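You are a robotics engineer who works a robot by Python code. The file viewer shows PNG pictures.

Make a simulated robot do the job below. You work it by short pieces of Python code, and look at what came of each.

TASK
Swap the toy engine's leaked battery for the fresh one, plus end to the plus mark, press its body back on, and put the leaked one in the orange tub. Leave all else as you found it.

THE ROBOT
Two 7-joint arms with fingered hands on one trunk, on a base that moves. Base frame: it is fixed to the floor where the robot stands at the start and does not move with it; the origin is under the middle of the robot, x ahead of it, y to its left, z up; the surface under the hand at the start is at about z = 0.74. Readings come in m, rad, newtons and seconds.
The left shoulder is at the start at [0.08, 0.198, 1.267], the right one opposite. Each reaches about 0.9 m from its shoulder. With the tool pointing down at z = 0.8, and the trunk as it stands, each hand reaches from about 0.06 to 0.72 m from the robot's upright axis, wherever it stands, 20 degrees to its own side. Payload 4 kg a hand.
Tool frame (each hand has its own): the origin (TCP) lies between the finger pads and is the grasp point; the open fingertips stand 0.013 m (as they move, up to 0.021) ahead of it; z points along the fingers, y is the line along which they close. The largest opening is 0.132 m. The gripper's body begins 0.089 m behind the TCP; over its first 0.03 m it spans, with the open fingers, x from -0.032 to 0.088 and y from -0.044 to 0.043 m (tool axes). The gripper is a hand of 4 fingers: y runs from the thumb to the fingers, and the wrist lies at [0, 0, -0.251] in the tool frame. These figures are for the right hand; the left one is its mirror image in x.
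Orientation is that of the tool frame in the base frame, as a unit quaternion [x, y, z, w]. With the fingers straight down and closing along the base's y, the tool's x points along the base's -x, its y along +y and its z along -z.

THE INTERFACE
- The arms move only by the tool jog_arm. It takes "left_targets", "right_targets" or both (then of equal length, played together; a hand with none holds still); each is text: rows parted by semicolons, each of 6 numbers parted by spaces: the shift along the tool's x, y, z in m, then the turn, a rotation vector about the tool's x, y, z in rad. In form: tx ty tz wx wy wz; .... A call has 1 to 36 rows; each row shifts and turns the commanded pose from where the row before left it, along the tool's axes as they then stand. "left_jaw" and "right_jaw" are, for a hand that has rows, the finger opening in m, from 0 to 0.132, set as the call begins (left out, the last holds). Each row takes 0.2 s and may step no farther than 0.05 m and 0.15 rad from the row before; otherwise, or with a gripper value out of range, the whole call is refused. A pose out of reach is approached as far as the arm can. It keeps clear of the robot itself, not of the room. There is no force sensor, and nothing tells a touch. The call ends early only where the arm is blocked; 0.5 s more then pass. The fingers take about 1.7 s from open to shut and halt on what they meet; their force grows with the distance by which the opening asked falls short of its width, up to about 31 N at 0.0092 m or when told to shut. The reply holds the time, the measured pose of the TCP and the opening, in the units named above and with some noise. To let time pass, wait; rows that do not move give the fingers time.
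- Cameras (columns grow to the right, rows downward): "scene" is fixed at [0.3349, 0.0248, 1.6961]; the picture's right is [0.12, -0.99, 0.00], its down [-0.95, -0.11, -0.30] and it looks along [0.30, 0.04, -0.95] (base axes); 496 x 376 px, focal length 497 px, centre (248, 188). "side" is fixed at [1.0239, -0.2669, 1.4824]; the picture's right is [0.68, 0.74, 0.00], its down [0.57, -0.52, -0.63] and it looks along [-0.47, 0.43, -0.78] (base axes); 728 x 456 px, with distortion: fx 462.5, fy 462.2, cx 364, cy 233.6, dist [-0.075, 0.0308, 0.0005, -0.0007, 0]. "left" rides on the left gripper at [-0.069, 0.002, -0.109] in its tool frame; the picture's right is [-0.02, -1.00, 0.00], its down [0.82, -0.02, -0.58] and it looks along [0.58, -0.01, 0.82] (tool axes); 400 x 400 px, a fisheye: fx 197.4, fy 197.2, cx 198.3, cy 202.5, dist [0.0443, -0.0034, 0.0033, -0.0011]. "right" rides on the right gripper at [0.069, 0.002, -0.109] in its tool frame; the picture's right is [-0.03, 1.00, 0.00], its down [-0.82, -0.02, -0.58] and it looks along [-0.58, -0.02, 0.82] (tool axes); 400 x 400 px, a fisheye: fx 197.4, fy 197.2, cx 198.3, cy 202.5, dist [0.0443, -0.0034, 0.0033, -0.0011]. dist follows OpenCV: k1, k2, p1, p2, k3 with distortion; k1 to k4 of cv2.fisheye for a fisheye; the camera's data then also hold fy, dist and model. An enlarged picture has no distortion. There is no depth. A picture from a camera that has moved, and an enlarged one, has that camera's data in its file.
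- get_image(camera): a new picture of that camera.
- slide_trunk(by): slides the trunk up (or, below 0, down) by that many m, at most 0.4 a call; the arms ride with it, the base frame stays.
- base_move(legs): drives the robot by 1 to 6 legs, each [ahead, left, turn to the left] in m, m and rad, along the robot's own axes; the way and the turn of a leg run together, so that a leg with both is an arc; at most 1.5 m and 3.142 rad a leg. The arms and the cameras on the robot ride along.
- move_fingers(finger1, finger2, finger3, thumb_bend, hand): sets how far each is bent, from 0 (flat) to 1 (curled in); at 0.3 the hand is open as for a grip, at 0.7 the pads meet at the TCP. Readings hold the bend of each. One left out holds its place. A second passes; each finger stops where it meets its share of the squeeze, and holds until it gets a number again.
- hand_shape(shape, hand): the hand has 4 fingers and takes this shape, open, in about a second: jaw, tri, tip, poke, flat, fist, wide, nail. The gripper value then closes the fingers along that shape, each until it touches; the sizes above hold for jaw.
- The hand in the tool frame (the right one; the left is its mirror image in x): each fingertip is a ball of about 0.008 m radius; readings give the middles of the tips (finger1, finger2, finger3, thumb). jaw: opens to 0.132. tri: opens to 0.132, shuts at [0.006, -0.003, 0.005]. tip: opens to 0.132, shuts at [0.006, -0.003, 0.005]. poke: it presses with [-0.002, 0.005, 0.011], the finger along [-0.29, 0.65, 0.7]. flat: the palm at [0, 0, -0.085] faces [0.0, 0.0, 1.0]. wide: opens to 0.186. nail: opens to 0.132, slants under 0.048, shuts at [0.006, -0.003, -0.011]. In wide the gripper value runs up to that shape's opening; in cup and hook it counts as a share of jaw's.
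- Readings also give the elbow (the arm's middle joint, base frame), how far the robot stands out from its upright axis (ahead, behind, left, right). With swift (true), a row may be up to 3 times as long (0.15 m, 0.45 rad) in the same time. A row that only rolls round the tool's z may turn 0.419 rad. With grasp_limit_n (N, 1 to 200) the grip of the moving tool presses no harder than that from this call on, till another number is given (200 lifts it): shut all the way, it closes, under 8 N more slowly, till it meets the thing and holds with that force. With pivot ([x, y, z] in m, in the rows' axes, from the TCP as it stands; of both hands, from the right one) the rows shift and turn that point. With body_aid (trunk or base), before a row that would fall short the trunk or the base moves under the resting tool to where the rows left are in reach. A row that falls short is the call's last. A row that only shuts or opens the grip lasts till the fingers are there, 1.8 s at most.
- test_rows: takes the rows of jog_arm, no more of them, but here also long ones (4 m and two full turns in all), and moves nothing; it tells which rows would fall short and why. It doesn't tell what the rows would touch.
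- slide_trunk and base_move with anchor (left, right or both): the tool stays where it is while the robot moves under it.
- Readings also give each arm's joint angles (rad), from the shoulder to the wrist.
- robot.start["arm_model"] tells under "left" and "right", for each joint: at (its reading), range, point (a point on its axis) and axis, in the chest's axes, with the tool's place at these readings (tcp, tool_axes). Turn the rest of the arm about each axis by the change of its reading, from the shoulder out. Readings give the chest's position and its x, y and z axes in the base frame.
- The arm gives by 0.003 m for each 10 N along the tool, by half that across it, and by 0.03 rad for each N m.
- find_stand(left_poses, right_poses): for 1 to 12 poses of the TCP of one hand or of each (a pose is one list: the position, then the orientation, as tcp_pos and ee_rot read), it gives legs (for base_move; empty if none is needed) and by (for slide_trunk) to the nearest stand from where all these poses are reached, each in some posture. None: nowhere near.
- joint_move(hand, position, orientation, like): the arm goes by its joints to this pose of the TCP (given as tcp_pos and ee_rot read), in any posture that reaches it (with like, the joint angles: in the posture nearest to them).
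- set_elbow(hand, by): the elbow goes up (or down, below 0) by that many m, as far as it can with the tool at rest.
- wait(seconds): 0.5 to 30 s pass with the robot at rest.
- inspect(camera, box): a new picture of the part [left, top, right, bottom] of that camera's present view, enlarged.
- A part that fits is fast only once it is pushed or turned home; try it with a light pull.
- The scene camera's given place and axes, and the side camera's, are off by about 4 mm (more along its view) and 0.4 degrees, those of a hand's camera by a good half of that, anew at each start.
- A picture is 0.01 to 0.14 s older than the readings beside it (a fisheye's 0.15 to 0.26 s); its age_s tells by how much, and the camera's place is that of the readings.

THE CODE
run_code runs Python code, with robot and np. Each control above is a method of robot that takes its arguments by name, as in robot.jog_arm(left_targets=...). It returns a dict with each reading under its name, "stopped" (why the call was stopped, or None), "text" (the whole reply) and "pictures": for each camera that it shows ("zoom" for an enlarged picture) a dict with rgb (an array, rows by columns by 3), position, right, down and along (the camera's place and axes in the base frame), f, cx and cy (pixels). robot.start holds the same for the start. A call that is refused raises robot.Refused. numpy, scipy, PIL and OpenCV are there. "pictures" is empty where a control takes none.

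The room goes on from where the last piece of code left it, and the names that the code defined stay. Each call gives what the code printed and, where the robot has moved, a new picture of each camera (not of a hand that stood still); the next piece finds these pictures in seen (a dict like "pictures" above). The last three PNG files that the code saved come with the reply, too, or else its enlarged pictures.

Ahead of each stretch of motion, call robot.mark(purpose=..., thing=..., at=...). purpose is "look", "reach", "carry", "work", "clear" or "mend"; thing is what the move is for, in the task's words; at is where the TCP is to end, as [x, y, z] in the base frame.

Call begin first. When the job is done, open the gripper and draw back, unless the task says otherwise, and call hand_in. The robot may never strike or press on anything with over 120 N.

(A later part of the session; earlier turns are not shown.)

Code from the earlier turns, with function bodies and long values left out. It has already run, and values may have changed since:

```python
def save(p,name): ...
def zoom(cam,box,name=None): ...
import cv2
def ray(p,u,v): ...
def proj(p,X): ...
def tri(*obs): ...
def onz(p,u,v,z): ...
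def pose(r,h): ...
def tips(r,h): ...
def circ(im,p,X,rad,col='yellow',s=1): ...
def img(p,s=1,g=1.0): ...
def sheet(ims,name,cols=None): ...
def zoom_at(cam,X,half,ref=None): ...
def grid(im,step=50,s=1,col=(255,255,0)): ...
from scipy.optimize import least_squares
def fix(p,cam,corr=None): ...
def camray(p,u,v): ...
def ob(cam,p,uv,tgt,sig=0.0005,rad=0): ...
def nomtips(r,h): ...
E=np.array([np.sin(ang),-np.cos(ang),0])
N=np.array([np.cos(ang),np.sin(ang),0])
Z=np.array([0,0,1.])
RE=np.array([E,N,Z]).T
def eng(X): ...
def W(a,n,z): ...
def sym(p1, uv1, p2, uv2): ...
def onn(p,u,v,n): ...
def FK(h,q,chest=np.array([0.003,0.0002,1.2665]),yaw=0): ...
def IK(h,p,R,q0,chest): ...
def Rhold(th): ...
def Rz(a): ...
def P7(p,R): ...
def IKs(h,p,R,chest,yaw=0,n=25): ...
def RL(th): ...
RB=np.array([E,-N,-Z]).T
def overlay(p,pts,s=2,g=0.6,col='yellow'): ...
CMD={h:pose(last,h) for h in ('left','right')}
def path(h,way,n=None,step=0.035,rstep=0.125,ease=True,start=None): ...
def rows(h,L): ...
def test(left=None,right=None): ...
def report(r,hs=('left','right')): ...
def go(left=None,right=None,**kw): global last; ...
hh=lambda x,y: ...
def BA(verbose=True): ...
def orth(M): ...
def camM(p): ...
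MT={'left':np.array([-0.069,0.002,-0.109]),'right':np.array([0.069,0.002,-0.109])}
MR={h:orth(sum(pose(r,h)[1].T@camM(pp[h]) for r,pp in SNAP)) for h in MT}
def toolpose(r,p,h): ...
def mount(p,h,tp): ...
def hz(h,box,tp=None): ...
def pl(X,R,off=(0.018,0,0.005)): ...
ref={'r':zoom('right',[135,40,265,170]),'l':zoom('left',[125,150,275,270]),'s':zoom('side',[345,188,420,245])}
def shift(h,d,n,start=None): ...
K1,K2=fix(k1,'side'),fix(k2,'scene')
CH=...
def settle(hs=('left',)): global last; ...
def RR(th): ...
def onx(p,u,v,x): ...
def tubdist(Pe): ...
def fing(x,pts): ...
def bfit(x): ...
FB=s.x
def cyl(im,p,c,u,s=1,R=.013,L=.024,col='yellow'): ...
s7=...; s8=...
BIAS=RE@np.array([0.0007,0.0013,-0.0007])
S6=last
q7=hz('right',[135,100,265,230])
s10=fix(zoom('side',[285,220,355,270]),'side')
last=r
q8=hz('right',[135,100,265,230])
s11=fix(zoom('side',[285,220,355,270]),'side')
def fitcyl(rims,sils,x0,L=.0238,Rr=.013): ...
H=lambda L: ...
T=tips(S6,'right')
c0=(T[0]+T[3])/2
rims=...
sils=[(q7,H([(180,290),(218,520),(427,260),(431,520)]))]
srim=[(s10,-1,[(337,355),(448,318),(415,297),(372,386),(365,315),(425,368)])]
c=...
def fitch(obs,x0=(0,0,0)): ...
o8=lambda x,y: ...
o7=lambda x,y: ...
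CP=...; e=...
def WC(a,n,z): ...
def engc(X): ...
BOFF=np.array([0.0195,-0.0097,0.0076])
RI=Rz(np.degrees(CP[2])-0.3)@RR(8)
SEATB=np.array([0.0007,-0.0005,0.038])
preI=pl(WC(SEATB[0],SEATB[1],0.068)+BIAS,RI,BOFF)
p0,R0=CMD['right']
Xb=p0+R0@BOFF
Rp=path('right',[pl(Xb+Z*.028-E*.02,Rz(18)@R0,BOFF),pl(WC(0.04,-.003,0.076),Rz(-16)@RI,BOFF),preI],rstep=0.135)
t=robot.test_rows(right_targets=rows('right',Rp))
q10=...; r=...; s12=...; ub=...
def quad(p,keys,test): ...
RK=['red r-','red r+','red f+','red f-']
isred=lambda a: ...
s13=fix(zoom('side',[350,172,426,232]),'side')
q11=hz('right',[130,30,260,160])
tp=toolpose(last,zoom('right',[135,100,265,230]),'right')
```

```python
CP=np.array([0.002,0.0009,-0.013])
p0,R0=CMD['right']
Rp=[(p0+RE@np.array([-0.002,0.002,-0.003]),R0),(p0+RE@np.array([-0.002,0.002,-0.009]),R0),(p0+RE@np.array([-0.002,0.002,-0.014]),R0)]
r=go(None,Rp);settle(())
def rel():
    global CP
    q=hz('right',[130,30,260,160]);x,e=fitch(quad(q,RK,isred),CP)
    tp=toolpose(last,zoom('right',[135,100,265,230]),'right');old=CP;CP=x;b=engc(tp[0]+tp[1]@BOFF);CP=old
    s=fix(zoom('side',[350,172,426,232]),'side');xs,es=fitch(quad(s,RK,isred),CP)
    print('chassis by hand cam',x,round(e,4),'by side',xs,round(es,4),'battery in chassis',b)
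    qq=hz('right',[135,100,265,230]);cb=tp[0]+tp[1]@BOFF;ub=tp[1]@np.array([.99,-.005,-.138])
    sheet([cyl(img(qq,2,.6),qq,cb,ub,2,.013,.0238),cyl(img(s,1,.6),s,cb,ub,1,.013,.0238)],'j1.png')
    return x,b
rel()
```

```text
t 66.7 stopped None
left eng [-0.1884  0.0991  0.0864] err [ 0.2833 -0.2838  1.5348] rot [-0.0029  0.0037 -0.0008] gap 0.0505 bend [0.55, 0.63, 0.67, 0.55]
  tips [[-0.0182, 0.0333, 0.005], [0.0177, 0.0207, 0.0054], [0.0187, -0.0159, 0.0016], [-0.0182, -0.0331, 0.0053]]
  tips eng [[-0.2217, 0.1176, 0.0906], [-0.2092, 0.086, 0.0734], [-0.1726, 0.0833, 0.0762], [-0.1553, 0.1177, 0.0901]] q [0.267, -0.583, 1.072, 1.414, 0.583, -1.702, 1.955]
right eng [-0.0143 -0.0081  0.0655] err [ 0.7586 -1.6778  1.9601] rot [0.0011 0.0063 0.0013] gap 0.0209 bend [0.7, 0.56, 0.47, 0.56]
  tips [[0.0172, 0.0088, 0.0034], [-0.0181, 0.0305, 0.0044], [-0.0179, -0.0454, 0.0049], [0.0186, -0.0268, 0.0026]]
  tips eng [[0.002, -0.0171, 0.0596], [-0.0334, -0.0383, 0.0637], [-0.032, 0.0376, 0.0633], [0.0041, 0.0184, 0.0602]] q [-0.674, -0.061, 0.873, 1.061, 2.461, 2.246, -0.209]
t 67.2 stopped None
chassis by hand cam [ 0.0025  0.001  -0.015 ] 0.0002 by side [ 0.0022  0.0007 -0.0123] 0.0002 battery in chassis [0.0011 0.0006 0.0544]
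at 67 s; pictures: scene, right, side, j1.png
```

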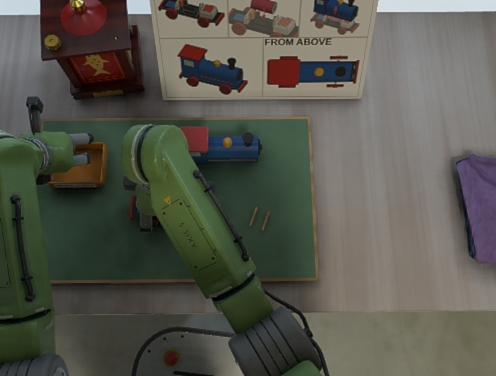

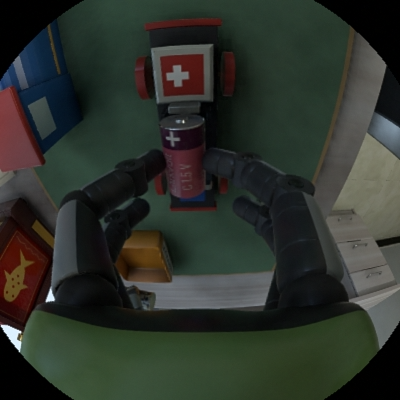

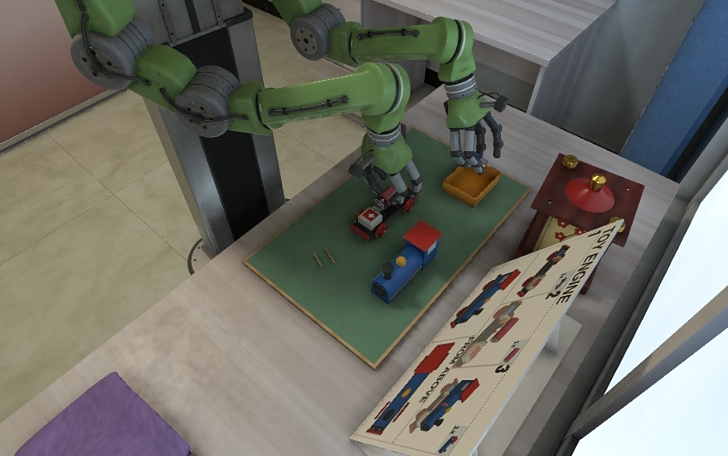

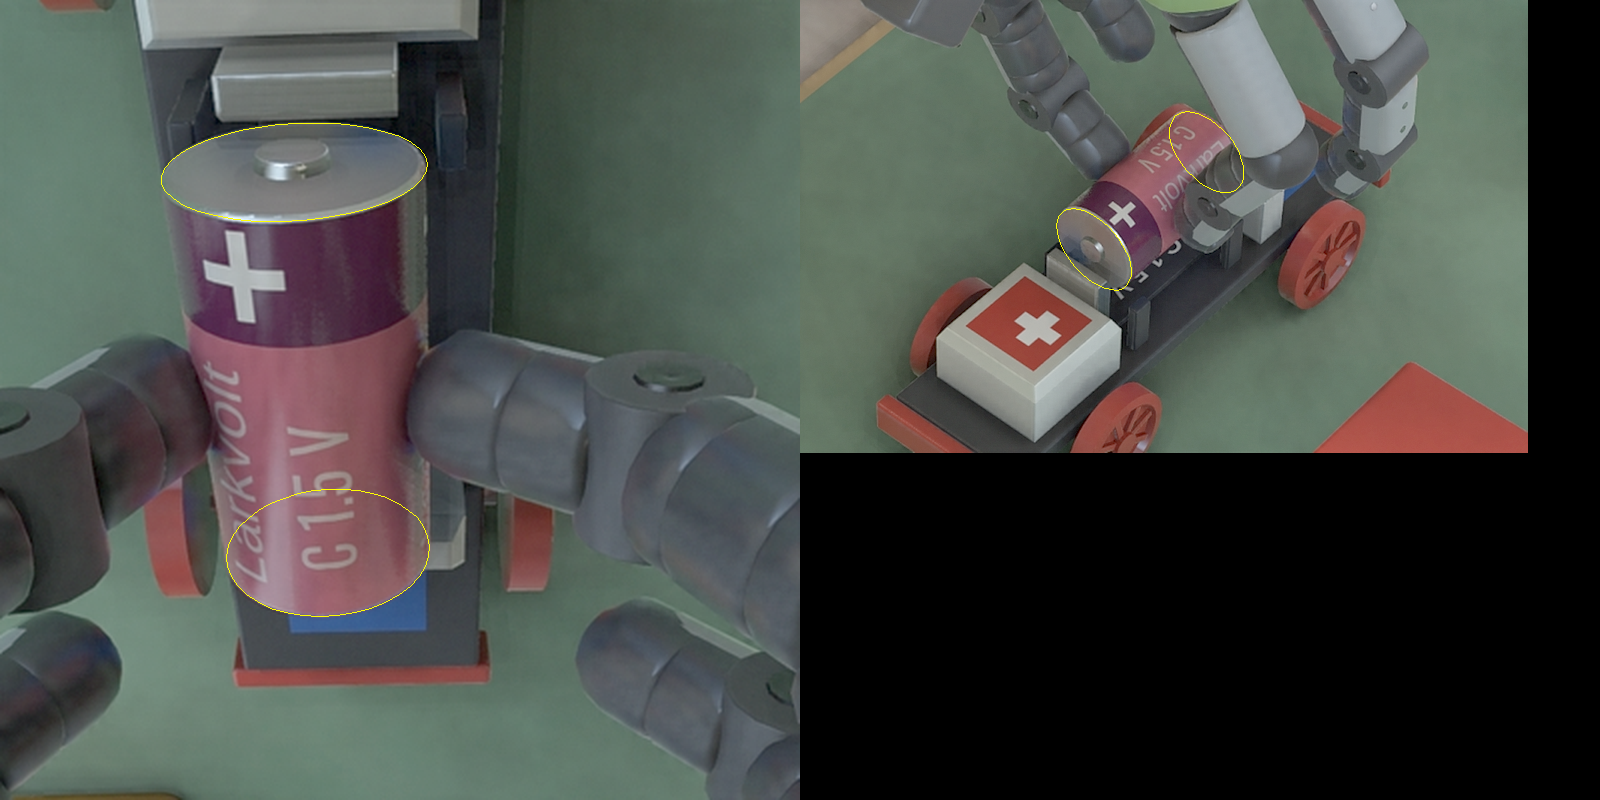

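```python
p0,R0=CMD['right']
Rp=[(p0+RE@np.array([-0.0006,-0.0009,-z]),R0) for z in (0.002,0.006,0.010,0.0135,0.0165,0.0195)]
robot.mark(purpose="work",thing="fresh battery: press it into the cradle, plus end to the plus mark",at=Rp[-1][0].round(4).tolist())
r=go(None,Rp);settle(('right',));rel()
```

```text
t 68.8 stopped None
left eng [-0.1884  0.0988  0.0865] err [ 0.3443 -0.5941  1.6348] rot [-0.0029  0.0037 -0.0008] gap 0.0505 bend [0.55, 0.63, 0.67, 0.55]
  tips [[-0.0182, 0.0333, 0.005], [0.0177, 0.0207, 0.0054], [0.0187, -0.0159, 0.0016], [-0.0182, -0.0331, 0.0053]]
  tips eng [[-0.2216, 0.1173, 0.0907], [-0.2091, 0.0857, 0.0735], [-0.1725, 0.083, 0.0763], [-0.1552, 0.1174, 0.0902]] q [0.267, -0.581, 1.07, 1.412, 0.581, -1.702, 1.955]
right eng [-0.0169 -0.0096  0.0476] err [-1.2506 -2.2583  3.5601] rot [ 0.0035  0.0033 -0.0017] gap 0.0211 bend [0.71, 0.56, 0.47, 0.55]
  tips [[0.0178, 0.008, 0.003], [-0.0181, 0.0305, 0.0044], [-0.0179, -0.0454, 0.0049], [0.0189, -0.0277, 0.0027]]
  tips eng [[0.0001, -0.0179, 0.0421], [-0.0361, -0.0397, 0.0457], [-0.0345, 0.0362, 0.0455], [0.0019, 0.0178, 0.0423]] q [-0.677, -0.051, 0.822, 1.065, 2.496, 2.182, -0.169]
t 69.3 stopped None
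right eng [-0.0169 -0.0096  0.0475] err [-1.2506 -2.2583  3.4601] rot [ 0.0035  0.0033 -0.0017] gap 0.0211 bend [0.71, 0.56, 0.47, 0.55]
  tips [[0.0178, 0.008, 0.003], [-0.0181, 0.0305, 0.0044], [-0.0179, -0.0454, 0.0049], [0.0189, -0.0277, 0.0027]]
  tips eng [[0.0001, -0.0179, 0.042], [-0.0361, -0.0397, 0.0456], [-0.0345, 0.0362, 0.0454], [0.0019, 0.0178, 0.0422]] q [-0.679, -0.051, 0.822, 1.065, 2.496, 2.182, -0.169]
chassis by hand cam [ 0.0003  0.0014 -0.0123] 0.0002 by side [ 0.001   0.0008 -0.0141] 0.0002 battery in chassis [ 0.0008 -0.0006  0.0372]
at 69 s; pictures: scene, right, side, j1.png
```

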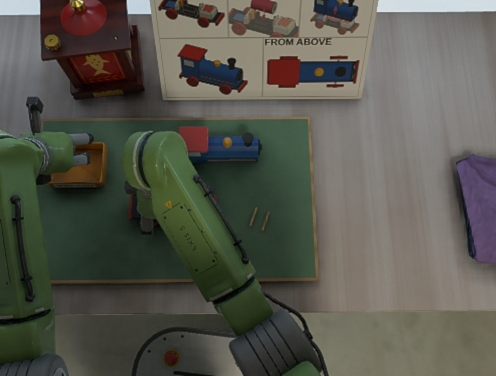

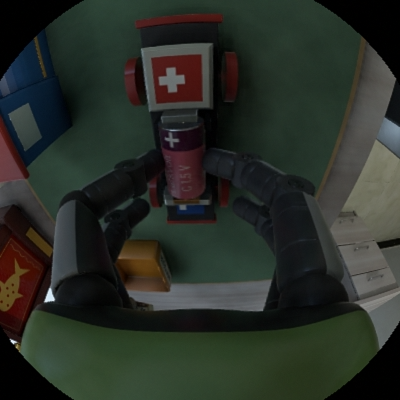

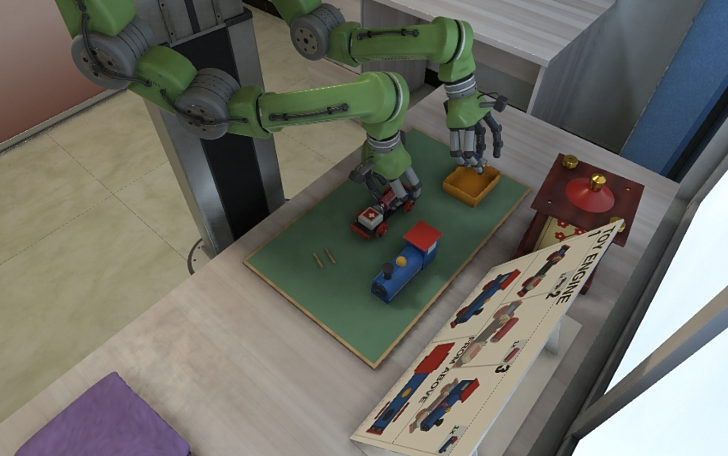

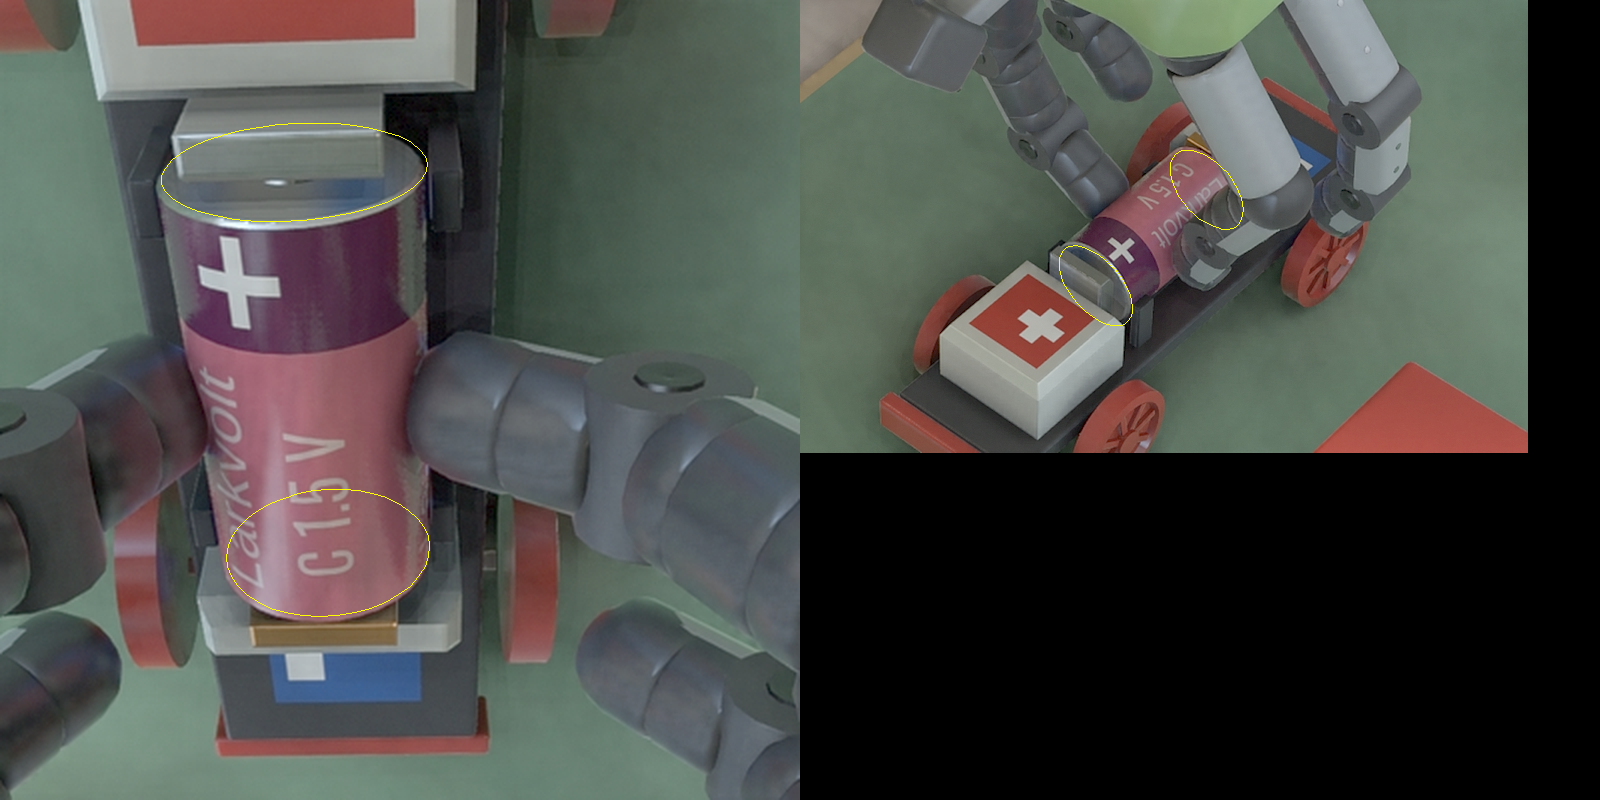

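```python
def seatpic():
    s=fix(zoom('side',[362,190,412,222]),'side');return s
sa=seatpic()
r=go(None,shift('right',[0,0,-.003],2));settle(('right',));x,b=rel();sb=seatpic()
CP=fitch(quad(fix(zoom('side',[350,172,426,232]),'side'),RK,isred),CP)[0]
ub=Rz(np.degrees(CP[2]))@E
sheet([cyl(img(p,1,.6),p,WC(0,-.0004,.0384),ub,1,.013,.0238) for p in (sa,sb)],'j2.png')
```

```text
t 70.0 stopped None
left eng [-0.1883  0.0987  0.0866] err [ 0.4308 -0.706   1.7348] rot [-0.0006  0.0016 -0.0011] gap 0.0505 bend [0.55, 0.63, 0.67, 0.55]
  tips [[-0.0182, 0.0333, 0.005], [0.0177, 0.0207, 0.0054], [0.0187, -0.0159, 0.0016], [-0.0182, -0.0331, 0.0053]]
  tips eng [[-0.2215, 0.1172, 0.0908], [-0.209, 0.0856, 0.0736], [-0.1724, 0.0829, 0.0764], [-0.1551, 0.1172, 0.0904]] q [0.267, -0.579, 1.07, 1.412, 0.581, -1.702, 1.955]
right eng [-0.0167 -0.0085  0.0472] err [-1.0117 -1.1799  6.1601] rot [ 0.0063  0.0031 -0.0019] gap 0.021 bend [0.71, 0.56, 0.47, 0.55]
  tips [[0.018, 0.0088, 0.0026], [-0.0181, 0.0305, 0.0044], [-0.0179, -0.0454, 0.0049], [0.0189, -0.0277, 0.0027]]
  tips eng [[0.0006, -0.0176, 0.042], [-0.0359, -0.0386, 0.0452], [-0.0342, 0.0373, 0.0452], [0.0022, 0.0189, 0.042]] q [-0.679, -0.049, 0.819, 1.065, 2.499, 2.175, -0.166]
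t 70.5 stopped None
right eng [-0.0167 -0.0084  0.047 ] err [-0.999  -1.0807  5.9601] rot [ 0.0078  0.0044 -0.002 ] gap 0.021 bend [0.7, 0.56, 0.47, 0.55]
  tips [[0.018, 0.0088, 0.0026], [-0.0181, 0.0305, 0.0044], [-0.0179, -0.0454, 0.0049], [0.019, -0.0268, 0.0025]]
  tips eng [[0.0006, -0.0175, 0.0418], [-0.0358, -0.0385, 0.045], [-0.0342, 0.0374, 0.0451], [0.0023, 0.0181, 0.042]] q [-0.679, -0.049, 0.819, 1.065, 2.498, 2.175, -0.164]
chassis by hand cam [ 0.0006  0.0024 -0.0153] 0.0002 by side [ 0.001   0.0009 -0.0132] 0.0002 battery in chassis [ 0.0008 -0.0004  0.0364]
at 71 s; pictures: scene, side, j1.png, j2.png
```

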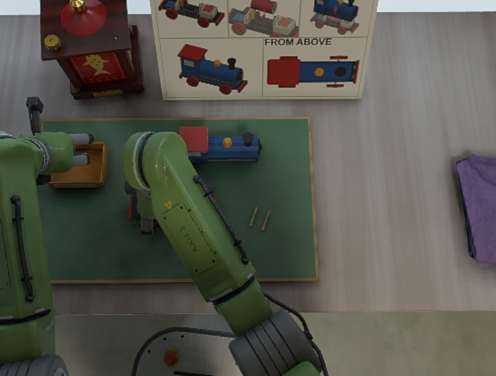

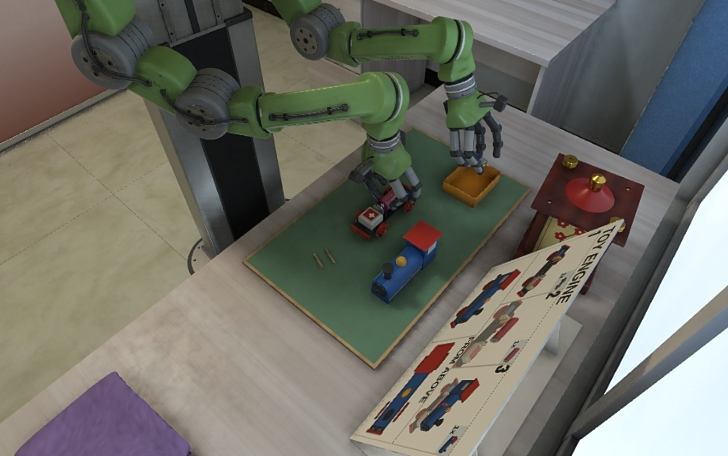

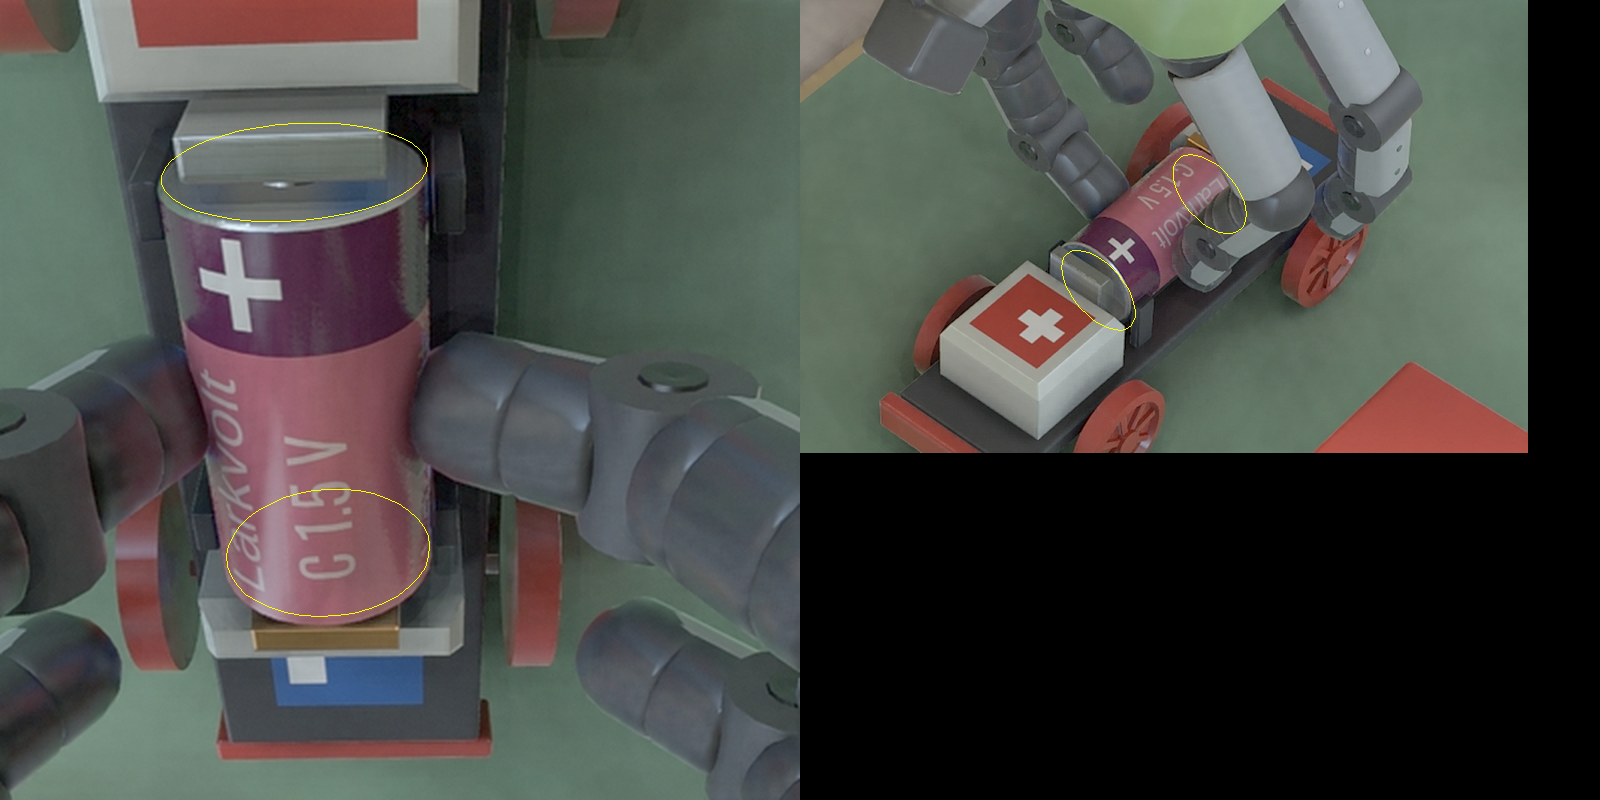

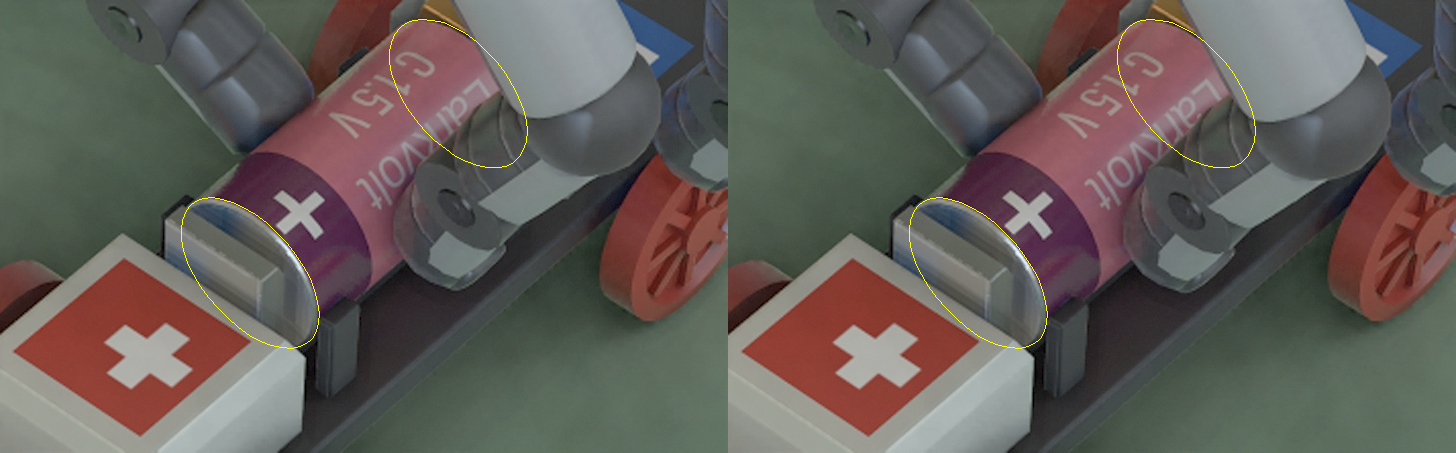

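```python
sa=fix(zoom('side',[350,180,426,240]),'side')
robot.mark(purpose="work",thing="fresh battery: light pull to check that it is fast",at=(CMD['right'][0]+Z*.008).round(4).tolist())
r=go(None,shift('right',[0,0,.008],2));settle(('right',))
sb=fix(zoom('side',[350,180,426,240]),'side');qq=hz('right',[135,100,265,230])
sheet([overlay(sa,[WC(*v) for v in CH.values()],1),overlay(sb,[WC(*v) for v in CH.values()],1),img(qq,1,.6)],'j2.png',2)
```

```text
t 71.2 stopped None
left eng [-0.1885  0.0995  0.0861] err [0.2349 0.1256 1.2348] rot [-0.0011  0.0016 -0.0013] gap 0.0505 bend [0.55, 0.63, 0.67, 0.55]
  tips [[-0.0182, 0.0333, 0.005], [0.0177, 0.0207, 0.0054], [0.0187, -0.0159, 0.0016], [-0.0182, -0.0331, 0.0053]]
  tips eng [[-0.2217, 0.118, 0.0903], [-0.2092, 0.0864, 0.0731], [-0.1726, 0.0837, 0.0759], [-0.1553, 0.118, 0.0899]] q [0.267, -0.581, 1.072, 1.414, 0.583, -1.703, 1.955]
right eng [-0.0175 -0.0082  0.0495] err [-1.7798 -0.8799  0.4601] rot [ 0.0007  0.0035 -0.0015] gap 0.0206 bend [0.71, 0.56, 0.47, 0.55]
  tips [[0.0177, 0.0076, 0.0032], [-0.0181, 0.0305, 0.0044], [-0.0179, -0.0454, 0.0049], [0.0193, -0.0284, 0.0027]]
  tips eng [[-0.0006, -0.0161, 0.0438], [-0.0366, -0.0383, 0.0477], [-0.035, 0.0376, 0.0472], [0.0018, 0.0199, 0.0441]] q [-0.677, -0.054, 0.829, 1.065, 2.491, 2.192, -0.175]
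t 71.7 stopped None
right eng [-0.0176 -0.0083  0.0499] err [-1.8917 -0.9663  0.8601] rot [ 0.0022  0.0049 -0.0016] gap 0.0207 bend [0.71, 0.56, 0.47, 0.55]
  tips [[0.0177, 0.0076, 0.0032], [-0.0181, 0.0305, 0.0044], [-0.0179, -0.0454, 0.0049], [0.0193, -0.0284, 0.0027]]
  tips eng [[-0.0007, -0.0162, 0.0442], [-0.0367, -0.0384, 0.0481], [-0.0351, 0.0375, 0.0477], [0.0017, 0.0198, 0.0445]] q [-0.677, -0.054, 0.829, 1.066, 2.492, 2.192, -0.176]
at 72 s; pictures: scene, side, j2.png
```

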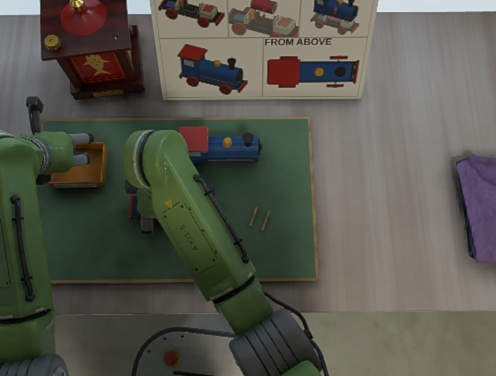

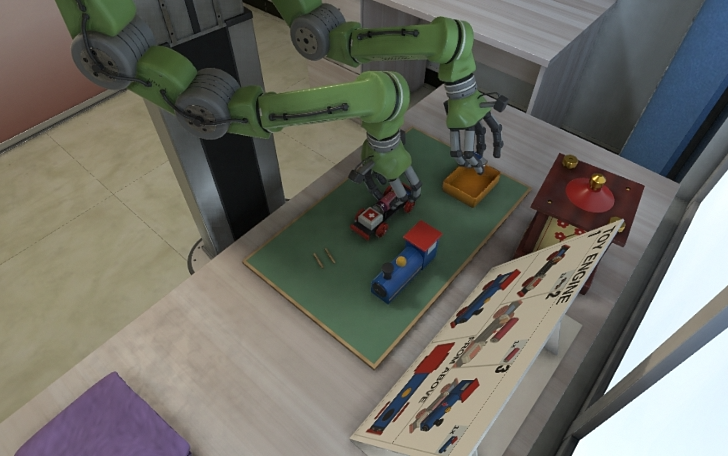

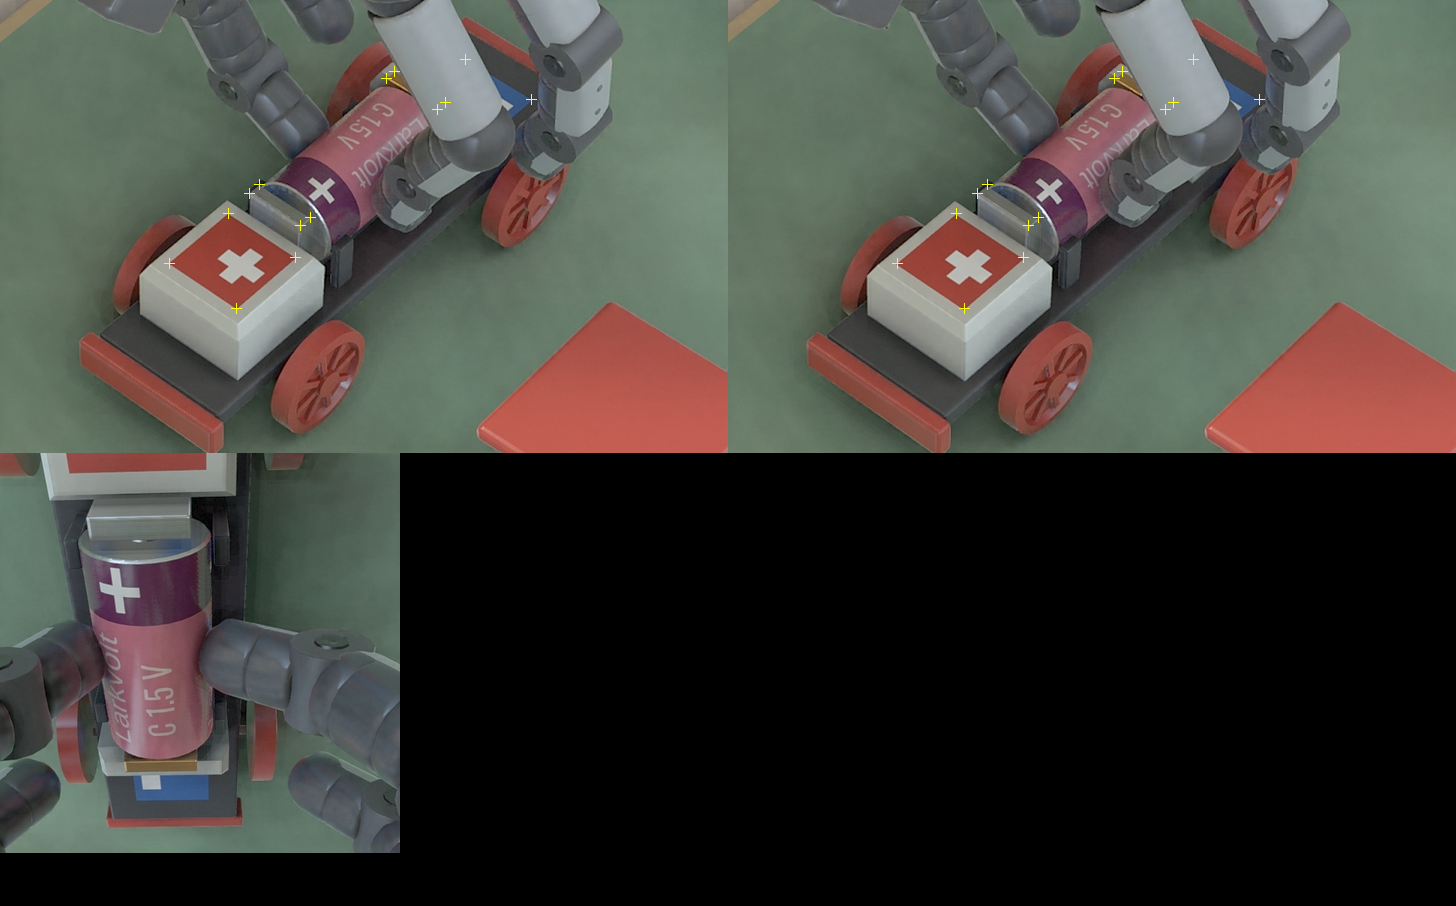

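```python
r=go(None,shift('right',[0,0,.0035],1));settle(('right',))
sb=fix(zoom('side',[350,180,426,240]),'side');qq2=hz('right',[135,100,265,230])
sheet([overlay(sa,[WC(*v) for v in CH.values()],1),overlay(sb,[WC(*v) for v in CH.values()],1),img(qq,1,.6),img(qq2,1,.6)],'j2.png',2)
```

```text
t 72.4 stopped None
left eng [-0.1884  0.099   0.0865] err [ 0.2706 -0.383   1.6348] rot [-0.0011  0.0016 -0.0013] gap 0.0505 bend [0.55, 0.63, 0.67, 0.55]
  tips [[-0.0182, 0.0333, 0.005], [0.0177, 0.0207, 0.0054], [0.0187, -0.0159, 0.0016], [-0.0182, -0.0331, 0.0053]]
  tips eng [[-0.2217, 0.1175, 0.0907], [-0.2092, 0.0859, 0.0735], [-0.1726, 0.0832, 0.0763], [-0.1553, 0.1175, 0.0903]] q [0.267, -0.583, 1.072, 1.414, 0.583, -1.702, 1.955]
right eng [-0.0164 -0.0094  0.0538] err [-0.7293 -2.1234  1.2601] rot [ 0.005   0.0046 -0.0018] gap 0.0165 bend [0.72, 0.56, 0.47, 0.56]
  tips [[0.0181, 0.0055, 0.0023], [-0.0181, 0.0305, 0.0044], [-0.0179, -0.0454, 0.0049], [0.0197, -0.0258, 0.003]]
  tips eng [[0.001, -0.0152, 0.0489], [-0.0356, -0.0395, 0.0519], [-0.0339, 0.0364, 0.0518], [0.0032, 0.016, 0.0481]] q [-0.675, -0.056, 0.84, 1.068, 2.484, 2.206, -0.183]
t 72.9 stopped None
right eng [-0.0143 -0.0096  0.0546] err [ 1.3664 -2.2911  2.0601] rot [ 0.005   0.0046 -0.0018] gap 0.0153 bend [0.72, 0.56, 0.47, 0.56]
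  tips [[0.0181, 0.0055, 0.0023], [-0.0181, 0.0305, 0.0044], [-0.0179, -0.0454, 0.0049], [0.0181, -0.0248, 0.0024]]
  tips eng [[0.0031, -0.0154, 0.0497], [-0.0335, -0.0397, 0.0527], [-0.0318, 0.0362, 0.0526], [0.0037, 0.0149, 0.0497]] q [-0.675, -0.058, 0.841, 1.066, 2.482, 2.21, -0.187]
at 73 s; pictures: scene, right, side, j2.png
```

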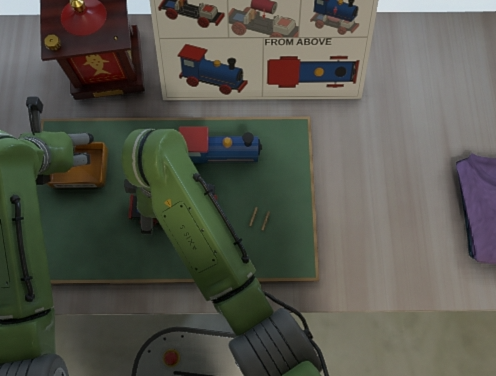

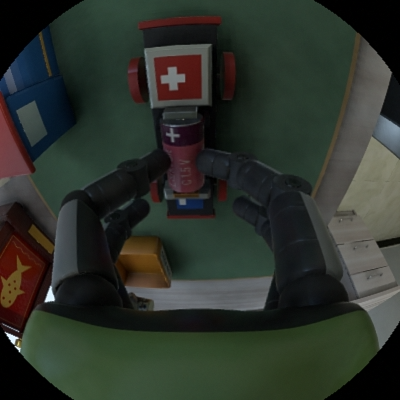

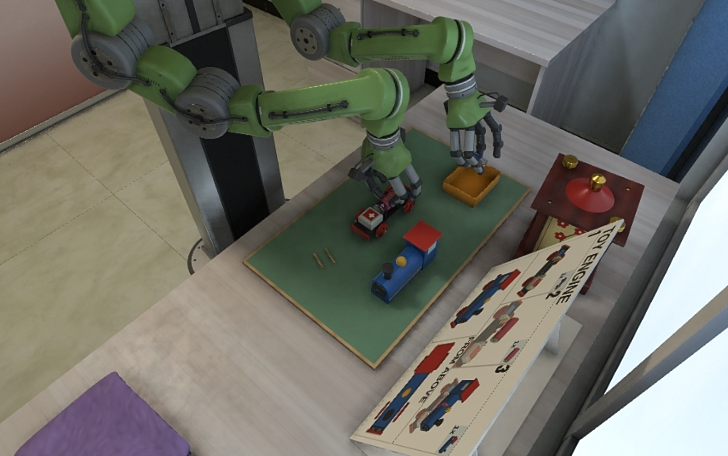

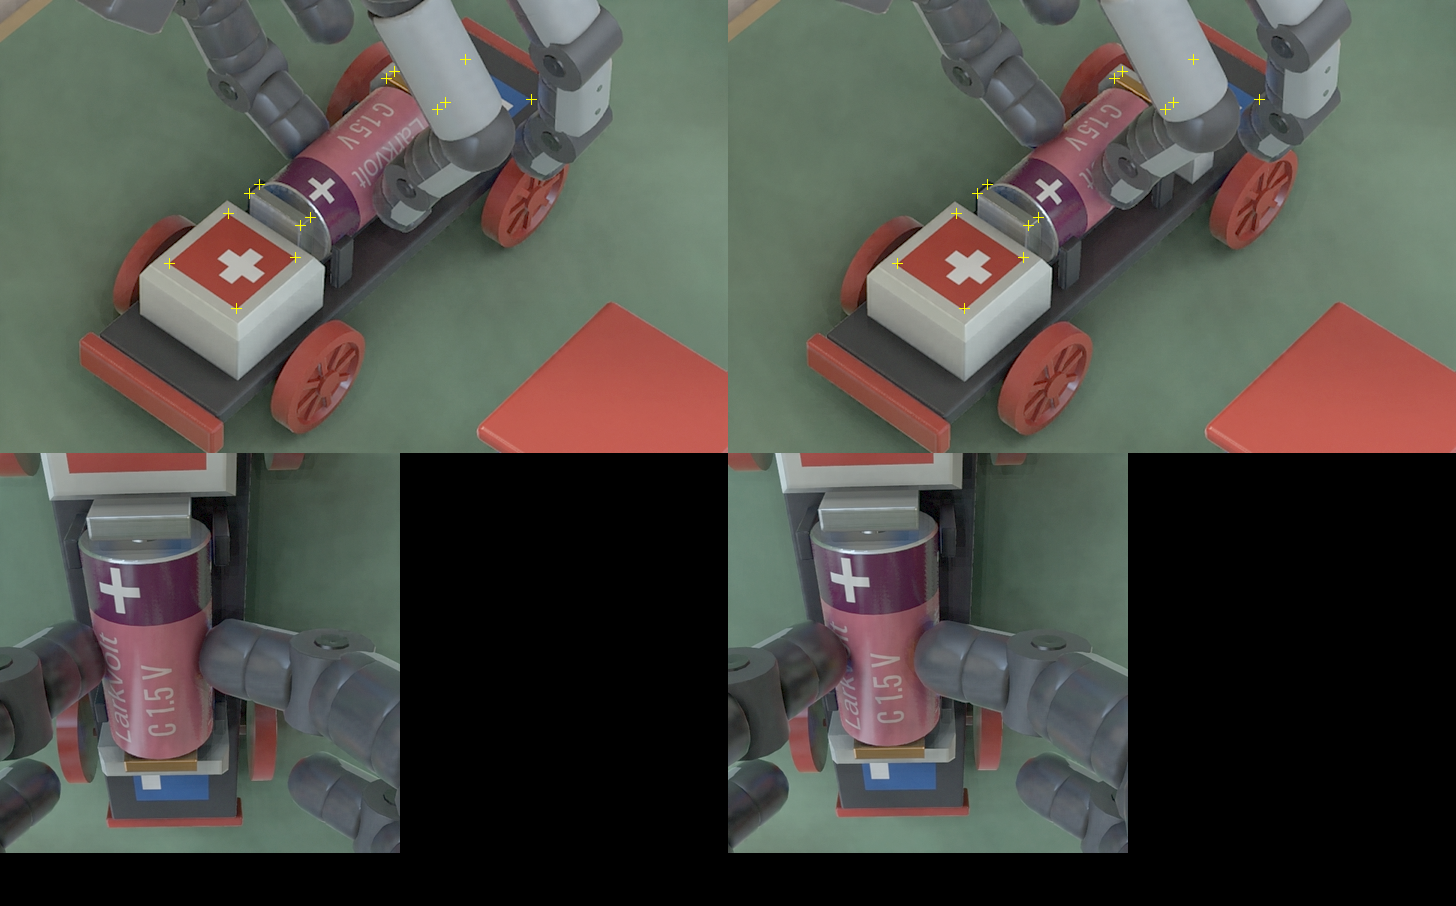

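```python
b1=fix(zoom('side',[360,215,450,310]),'side');b2=fix(zoom('scene',[175,115,270,175]),'scene')
BD={'chim':(0.0535,-0.0002,0.1022),'dome':(0.0137,-0.0001,0.086),'roof++':(-0.0778,0.0249,0.0943),'roof+-':(-0.0233,0.0249,0.0943),'roof-+':(-0.0778,-0.0252,0.0943),'roof--':(-0.023,-0.0252,0.0943)}
bp=[W(v[0]+.097,v[1]+.119,v[2]-.024) for v in BD.values()]
sheet([grid(overlay(b1,bp),50,2)],'j1.png');sheet([grid(overlay(b2,bp),50,2)],'j2.png')
```

```text
at 73 s; pictures: j1.png, j2.png
```

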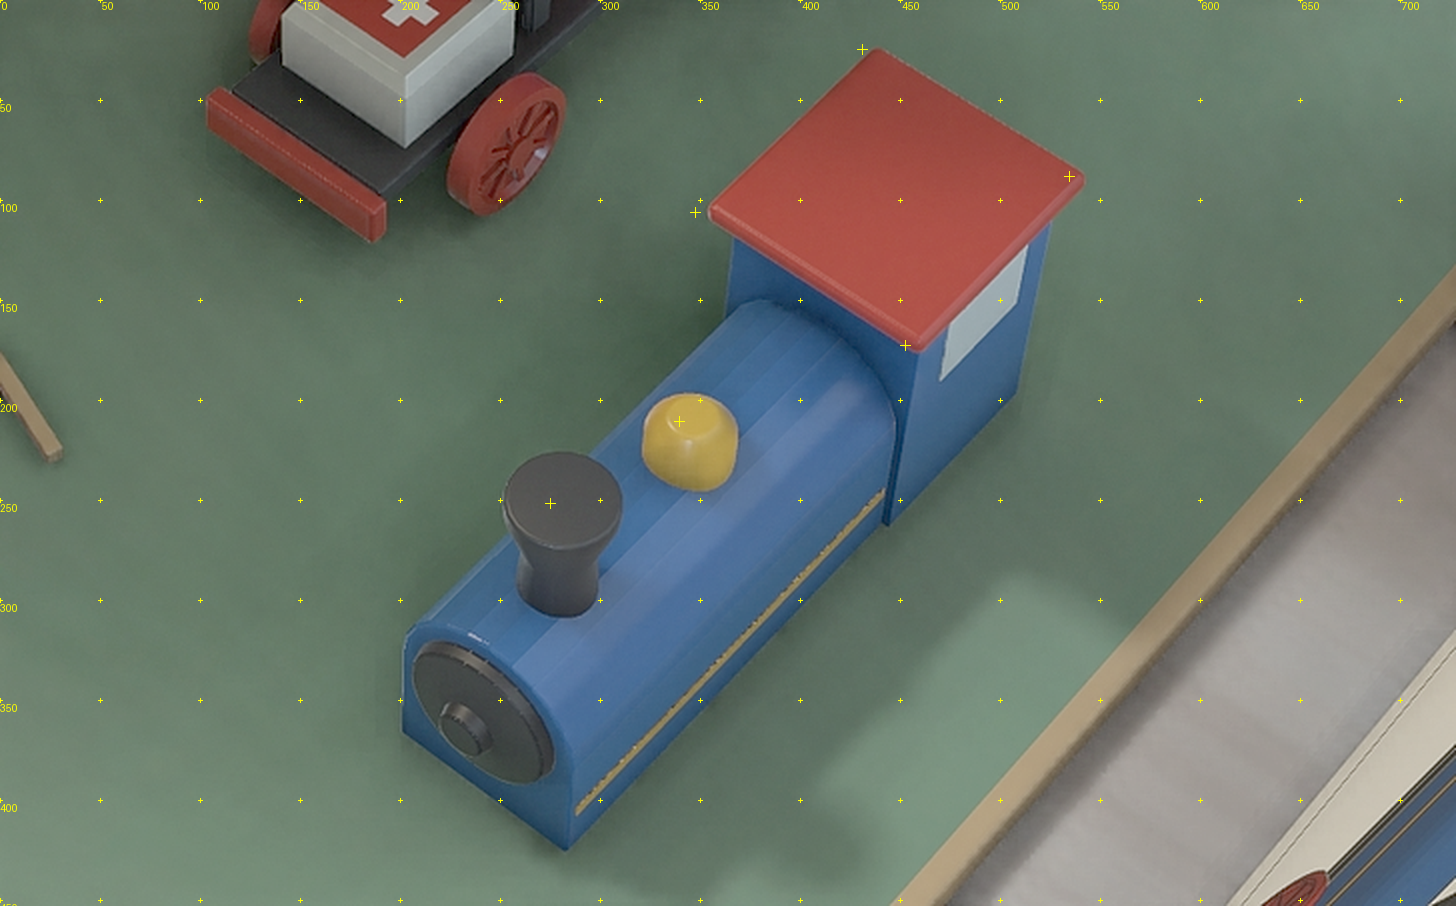

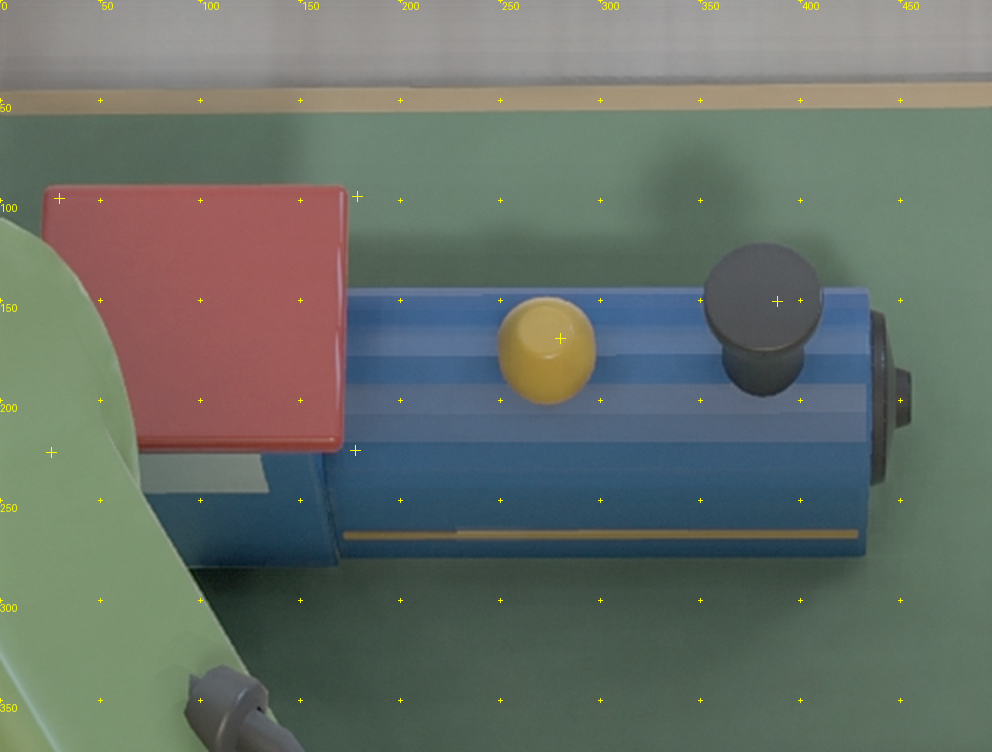

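```python
def fitbody(obs,x0):
    def M(x,v): return W(x[0],x[1],x[2])+Rz(np.degrees(x[3]))@(RE@np.array(v))
    def r(x): return np.concatenate([(proj(p,M(x,BD[k]))[0]-np.array(uv)/2)*((M(x,BD[k])-p['position'])@p['along'])/p['f'] for p,k,uv in obs])
    s=least_squares(r,x0,x_scale=[.001,.001,.001,.01]);return s.x,np.abs(s.fun).max()
BP,e=fitbody([(b1,'chim',(563,500)),(b1,'dome',(693,416)),(b1,'roof++',(1083,177)),(b1,'roof+-',(918,342)),(b1,'roof--',(710,209)),(b1,'roof-+',(877,48)),(b2,'chim',(764,297)),(b2,'dome',(546,332)),(b2,'roof++',(47,189)),(b2,'roof+-',(344,188)),(b2,'roof--',(339,444))],[.095,.12,-.024,0]);print(BP,e)
RG=Rz(np.degrees(BP[3]))@RB
g2=(W(BP[0]+.0015,BP[1],0.0235)+BIAS*[1,1,0]-Z*.001,RG)
p0,R0=CMD['right']
Rp=[CMD['right']]+path('right',[(p0+Z*.03+N*.004,R0),(W(.025,.04,.103),RR(4)),(g2[0]+Z*.076-N*.008-E*.006,RG),(g2[0]+Z*.04,RG),g2],step=0.036)
t=robot.test_rows(right_targets=rows('right',Rp));print(t['text'],len(Rp))
print([eng(p).round(3).tolist() for p,R in Rp])
if 'every row is in reach' in t['text'] and e<0.0015:
    robot.mark(purpose="reach",thing="toy engine's body",at=g2[0].round(4).tolist())
    r=go(None,Rp,right_jaw=0.066);settle(('right',))
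    s14=fix(zoom('side',[350,180,426,240]),'side');s15=fix(zoom('scene',[135,178,217,238]),'scene')
    cur=zoom('right',[135,40,265,170])
    sheet([img(s14,1,.6),img(s15,1,.6),img(ref['r'],1,.6),img(cur,1,.6)],'j1.png',2)
```

```text
[ 0.0945  0.1204 -0.0243 -0.0072] 0.00035981876694235053
every row is in reach
right fingertips at the last pose, as now bent (base frame): [[0.705, 0.102, 0.771], [0.675, 0.134, 0.768], [0.75, 0.144, 0.768], [0.735, 0.104, 0.771]] 10
[[-0.016, -0.007, 0.053], [-0.016, -0.004, 0.079], [-0.007, 0.007, 0.093], [0.018, 0.032, 0.102], [0.043, 0.059, 0.103], [0.07, 0.09, 0.102], [0.089, 0.112, 0.099], [0.096, 0.12, 0.077], [0.097, 0.122, 0.048], [0.097, 0.122, 0.022]]
t 76.4 stopped None
left eng [-0.1884  0.0993  0.0862] err [ 0.3087 -0.0855  1.3348] rot [-0.0011  0.0011  0.0007] gap 0.0505 bend [0.55, 0.63, 0.67, 0.55]
  tips [[-0.0182, 0.0333, 0.005], [0.0177, 0.0207, 0.0054], [0.0187, -0.0159, 0.0016], [-0.0182, -0.0331, 0.0053]]
  tips eng [[-0.2217, 0.1177, 0.0903], [-0.2091, 0.0862, 0.0732], [-0.1725, 0.0836, 0.076], [-0.1553, 0.1179, 0.09]] q [0.269, -0.583, 1.065, 1.414, 0.578, -1.691, 1.948]
right eng [0.0963 0.1228 0.0225] err [-0.3684  1.18    0.    ] rot [-0.0038  0.0073  0.0001] gap 0.0654 bend [0.5, 0.5, 0.5, 0.5]
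  tips [[0.0182, 0.0409, 0.0053], [-0.018, 0.0409, 0.0047], [-0.0176, -0.0407, 0.0052], [0.0185, -0.0413, 0.0046]]
  tips eng [[0.1142, 0.0818, 0.0172], [0.078, 0.082, 0.0181], [0.0789, 0.1636, 0.0173], [0.1151, 0.164, 0.0176]] q [-0.417, 0.387, 0.562, 0.677, 2.491, 1.991, -0.36]
t 76.9 stopped None
right eng [0.0968 0.1211 0.0233] err [ 0.1099 -0.5951  0.8   ] rot [0.0002 0.0028 0.0015] gap 0.0654 bend [0.5, 0.5, 0.5, 0.5]
  tips [[0.0182, 0.0409, 0.0053], [-0.018, 0.0409, 0.0047], [-0.0176, -0.0407, 0.0052], [0.0185, -0.0413, 0.0046]]
  tips eng [[0.1147, 0.0801, 0.0179], [0.0785, 0.0803, 0.0186], [0.0794, 0.1619, 0.0182], [0.1155, 0.1623, 0.0187]] q [-0.419, 0.387, 0.562, 0.679, 2.489, 1.99, -0.358]
at 77 s; pictures: scene, right, side, j1.png
```

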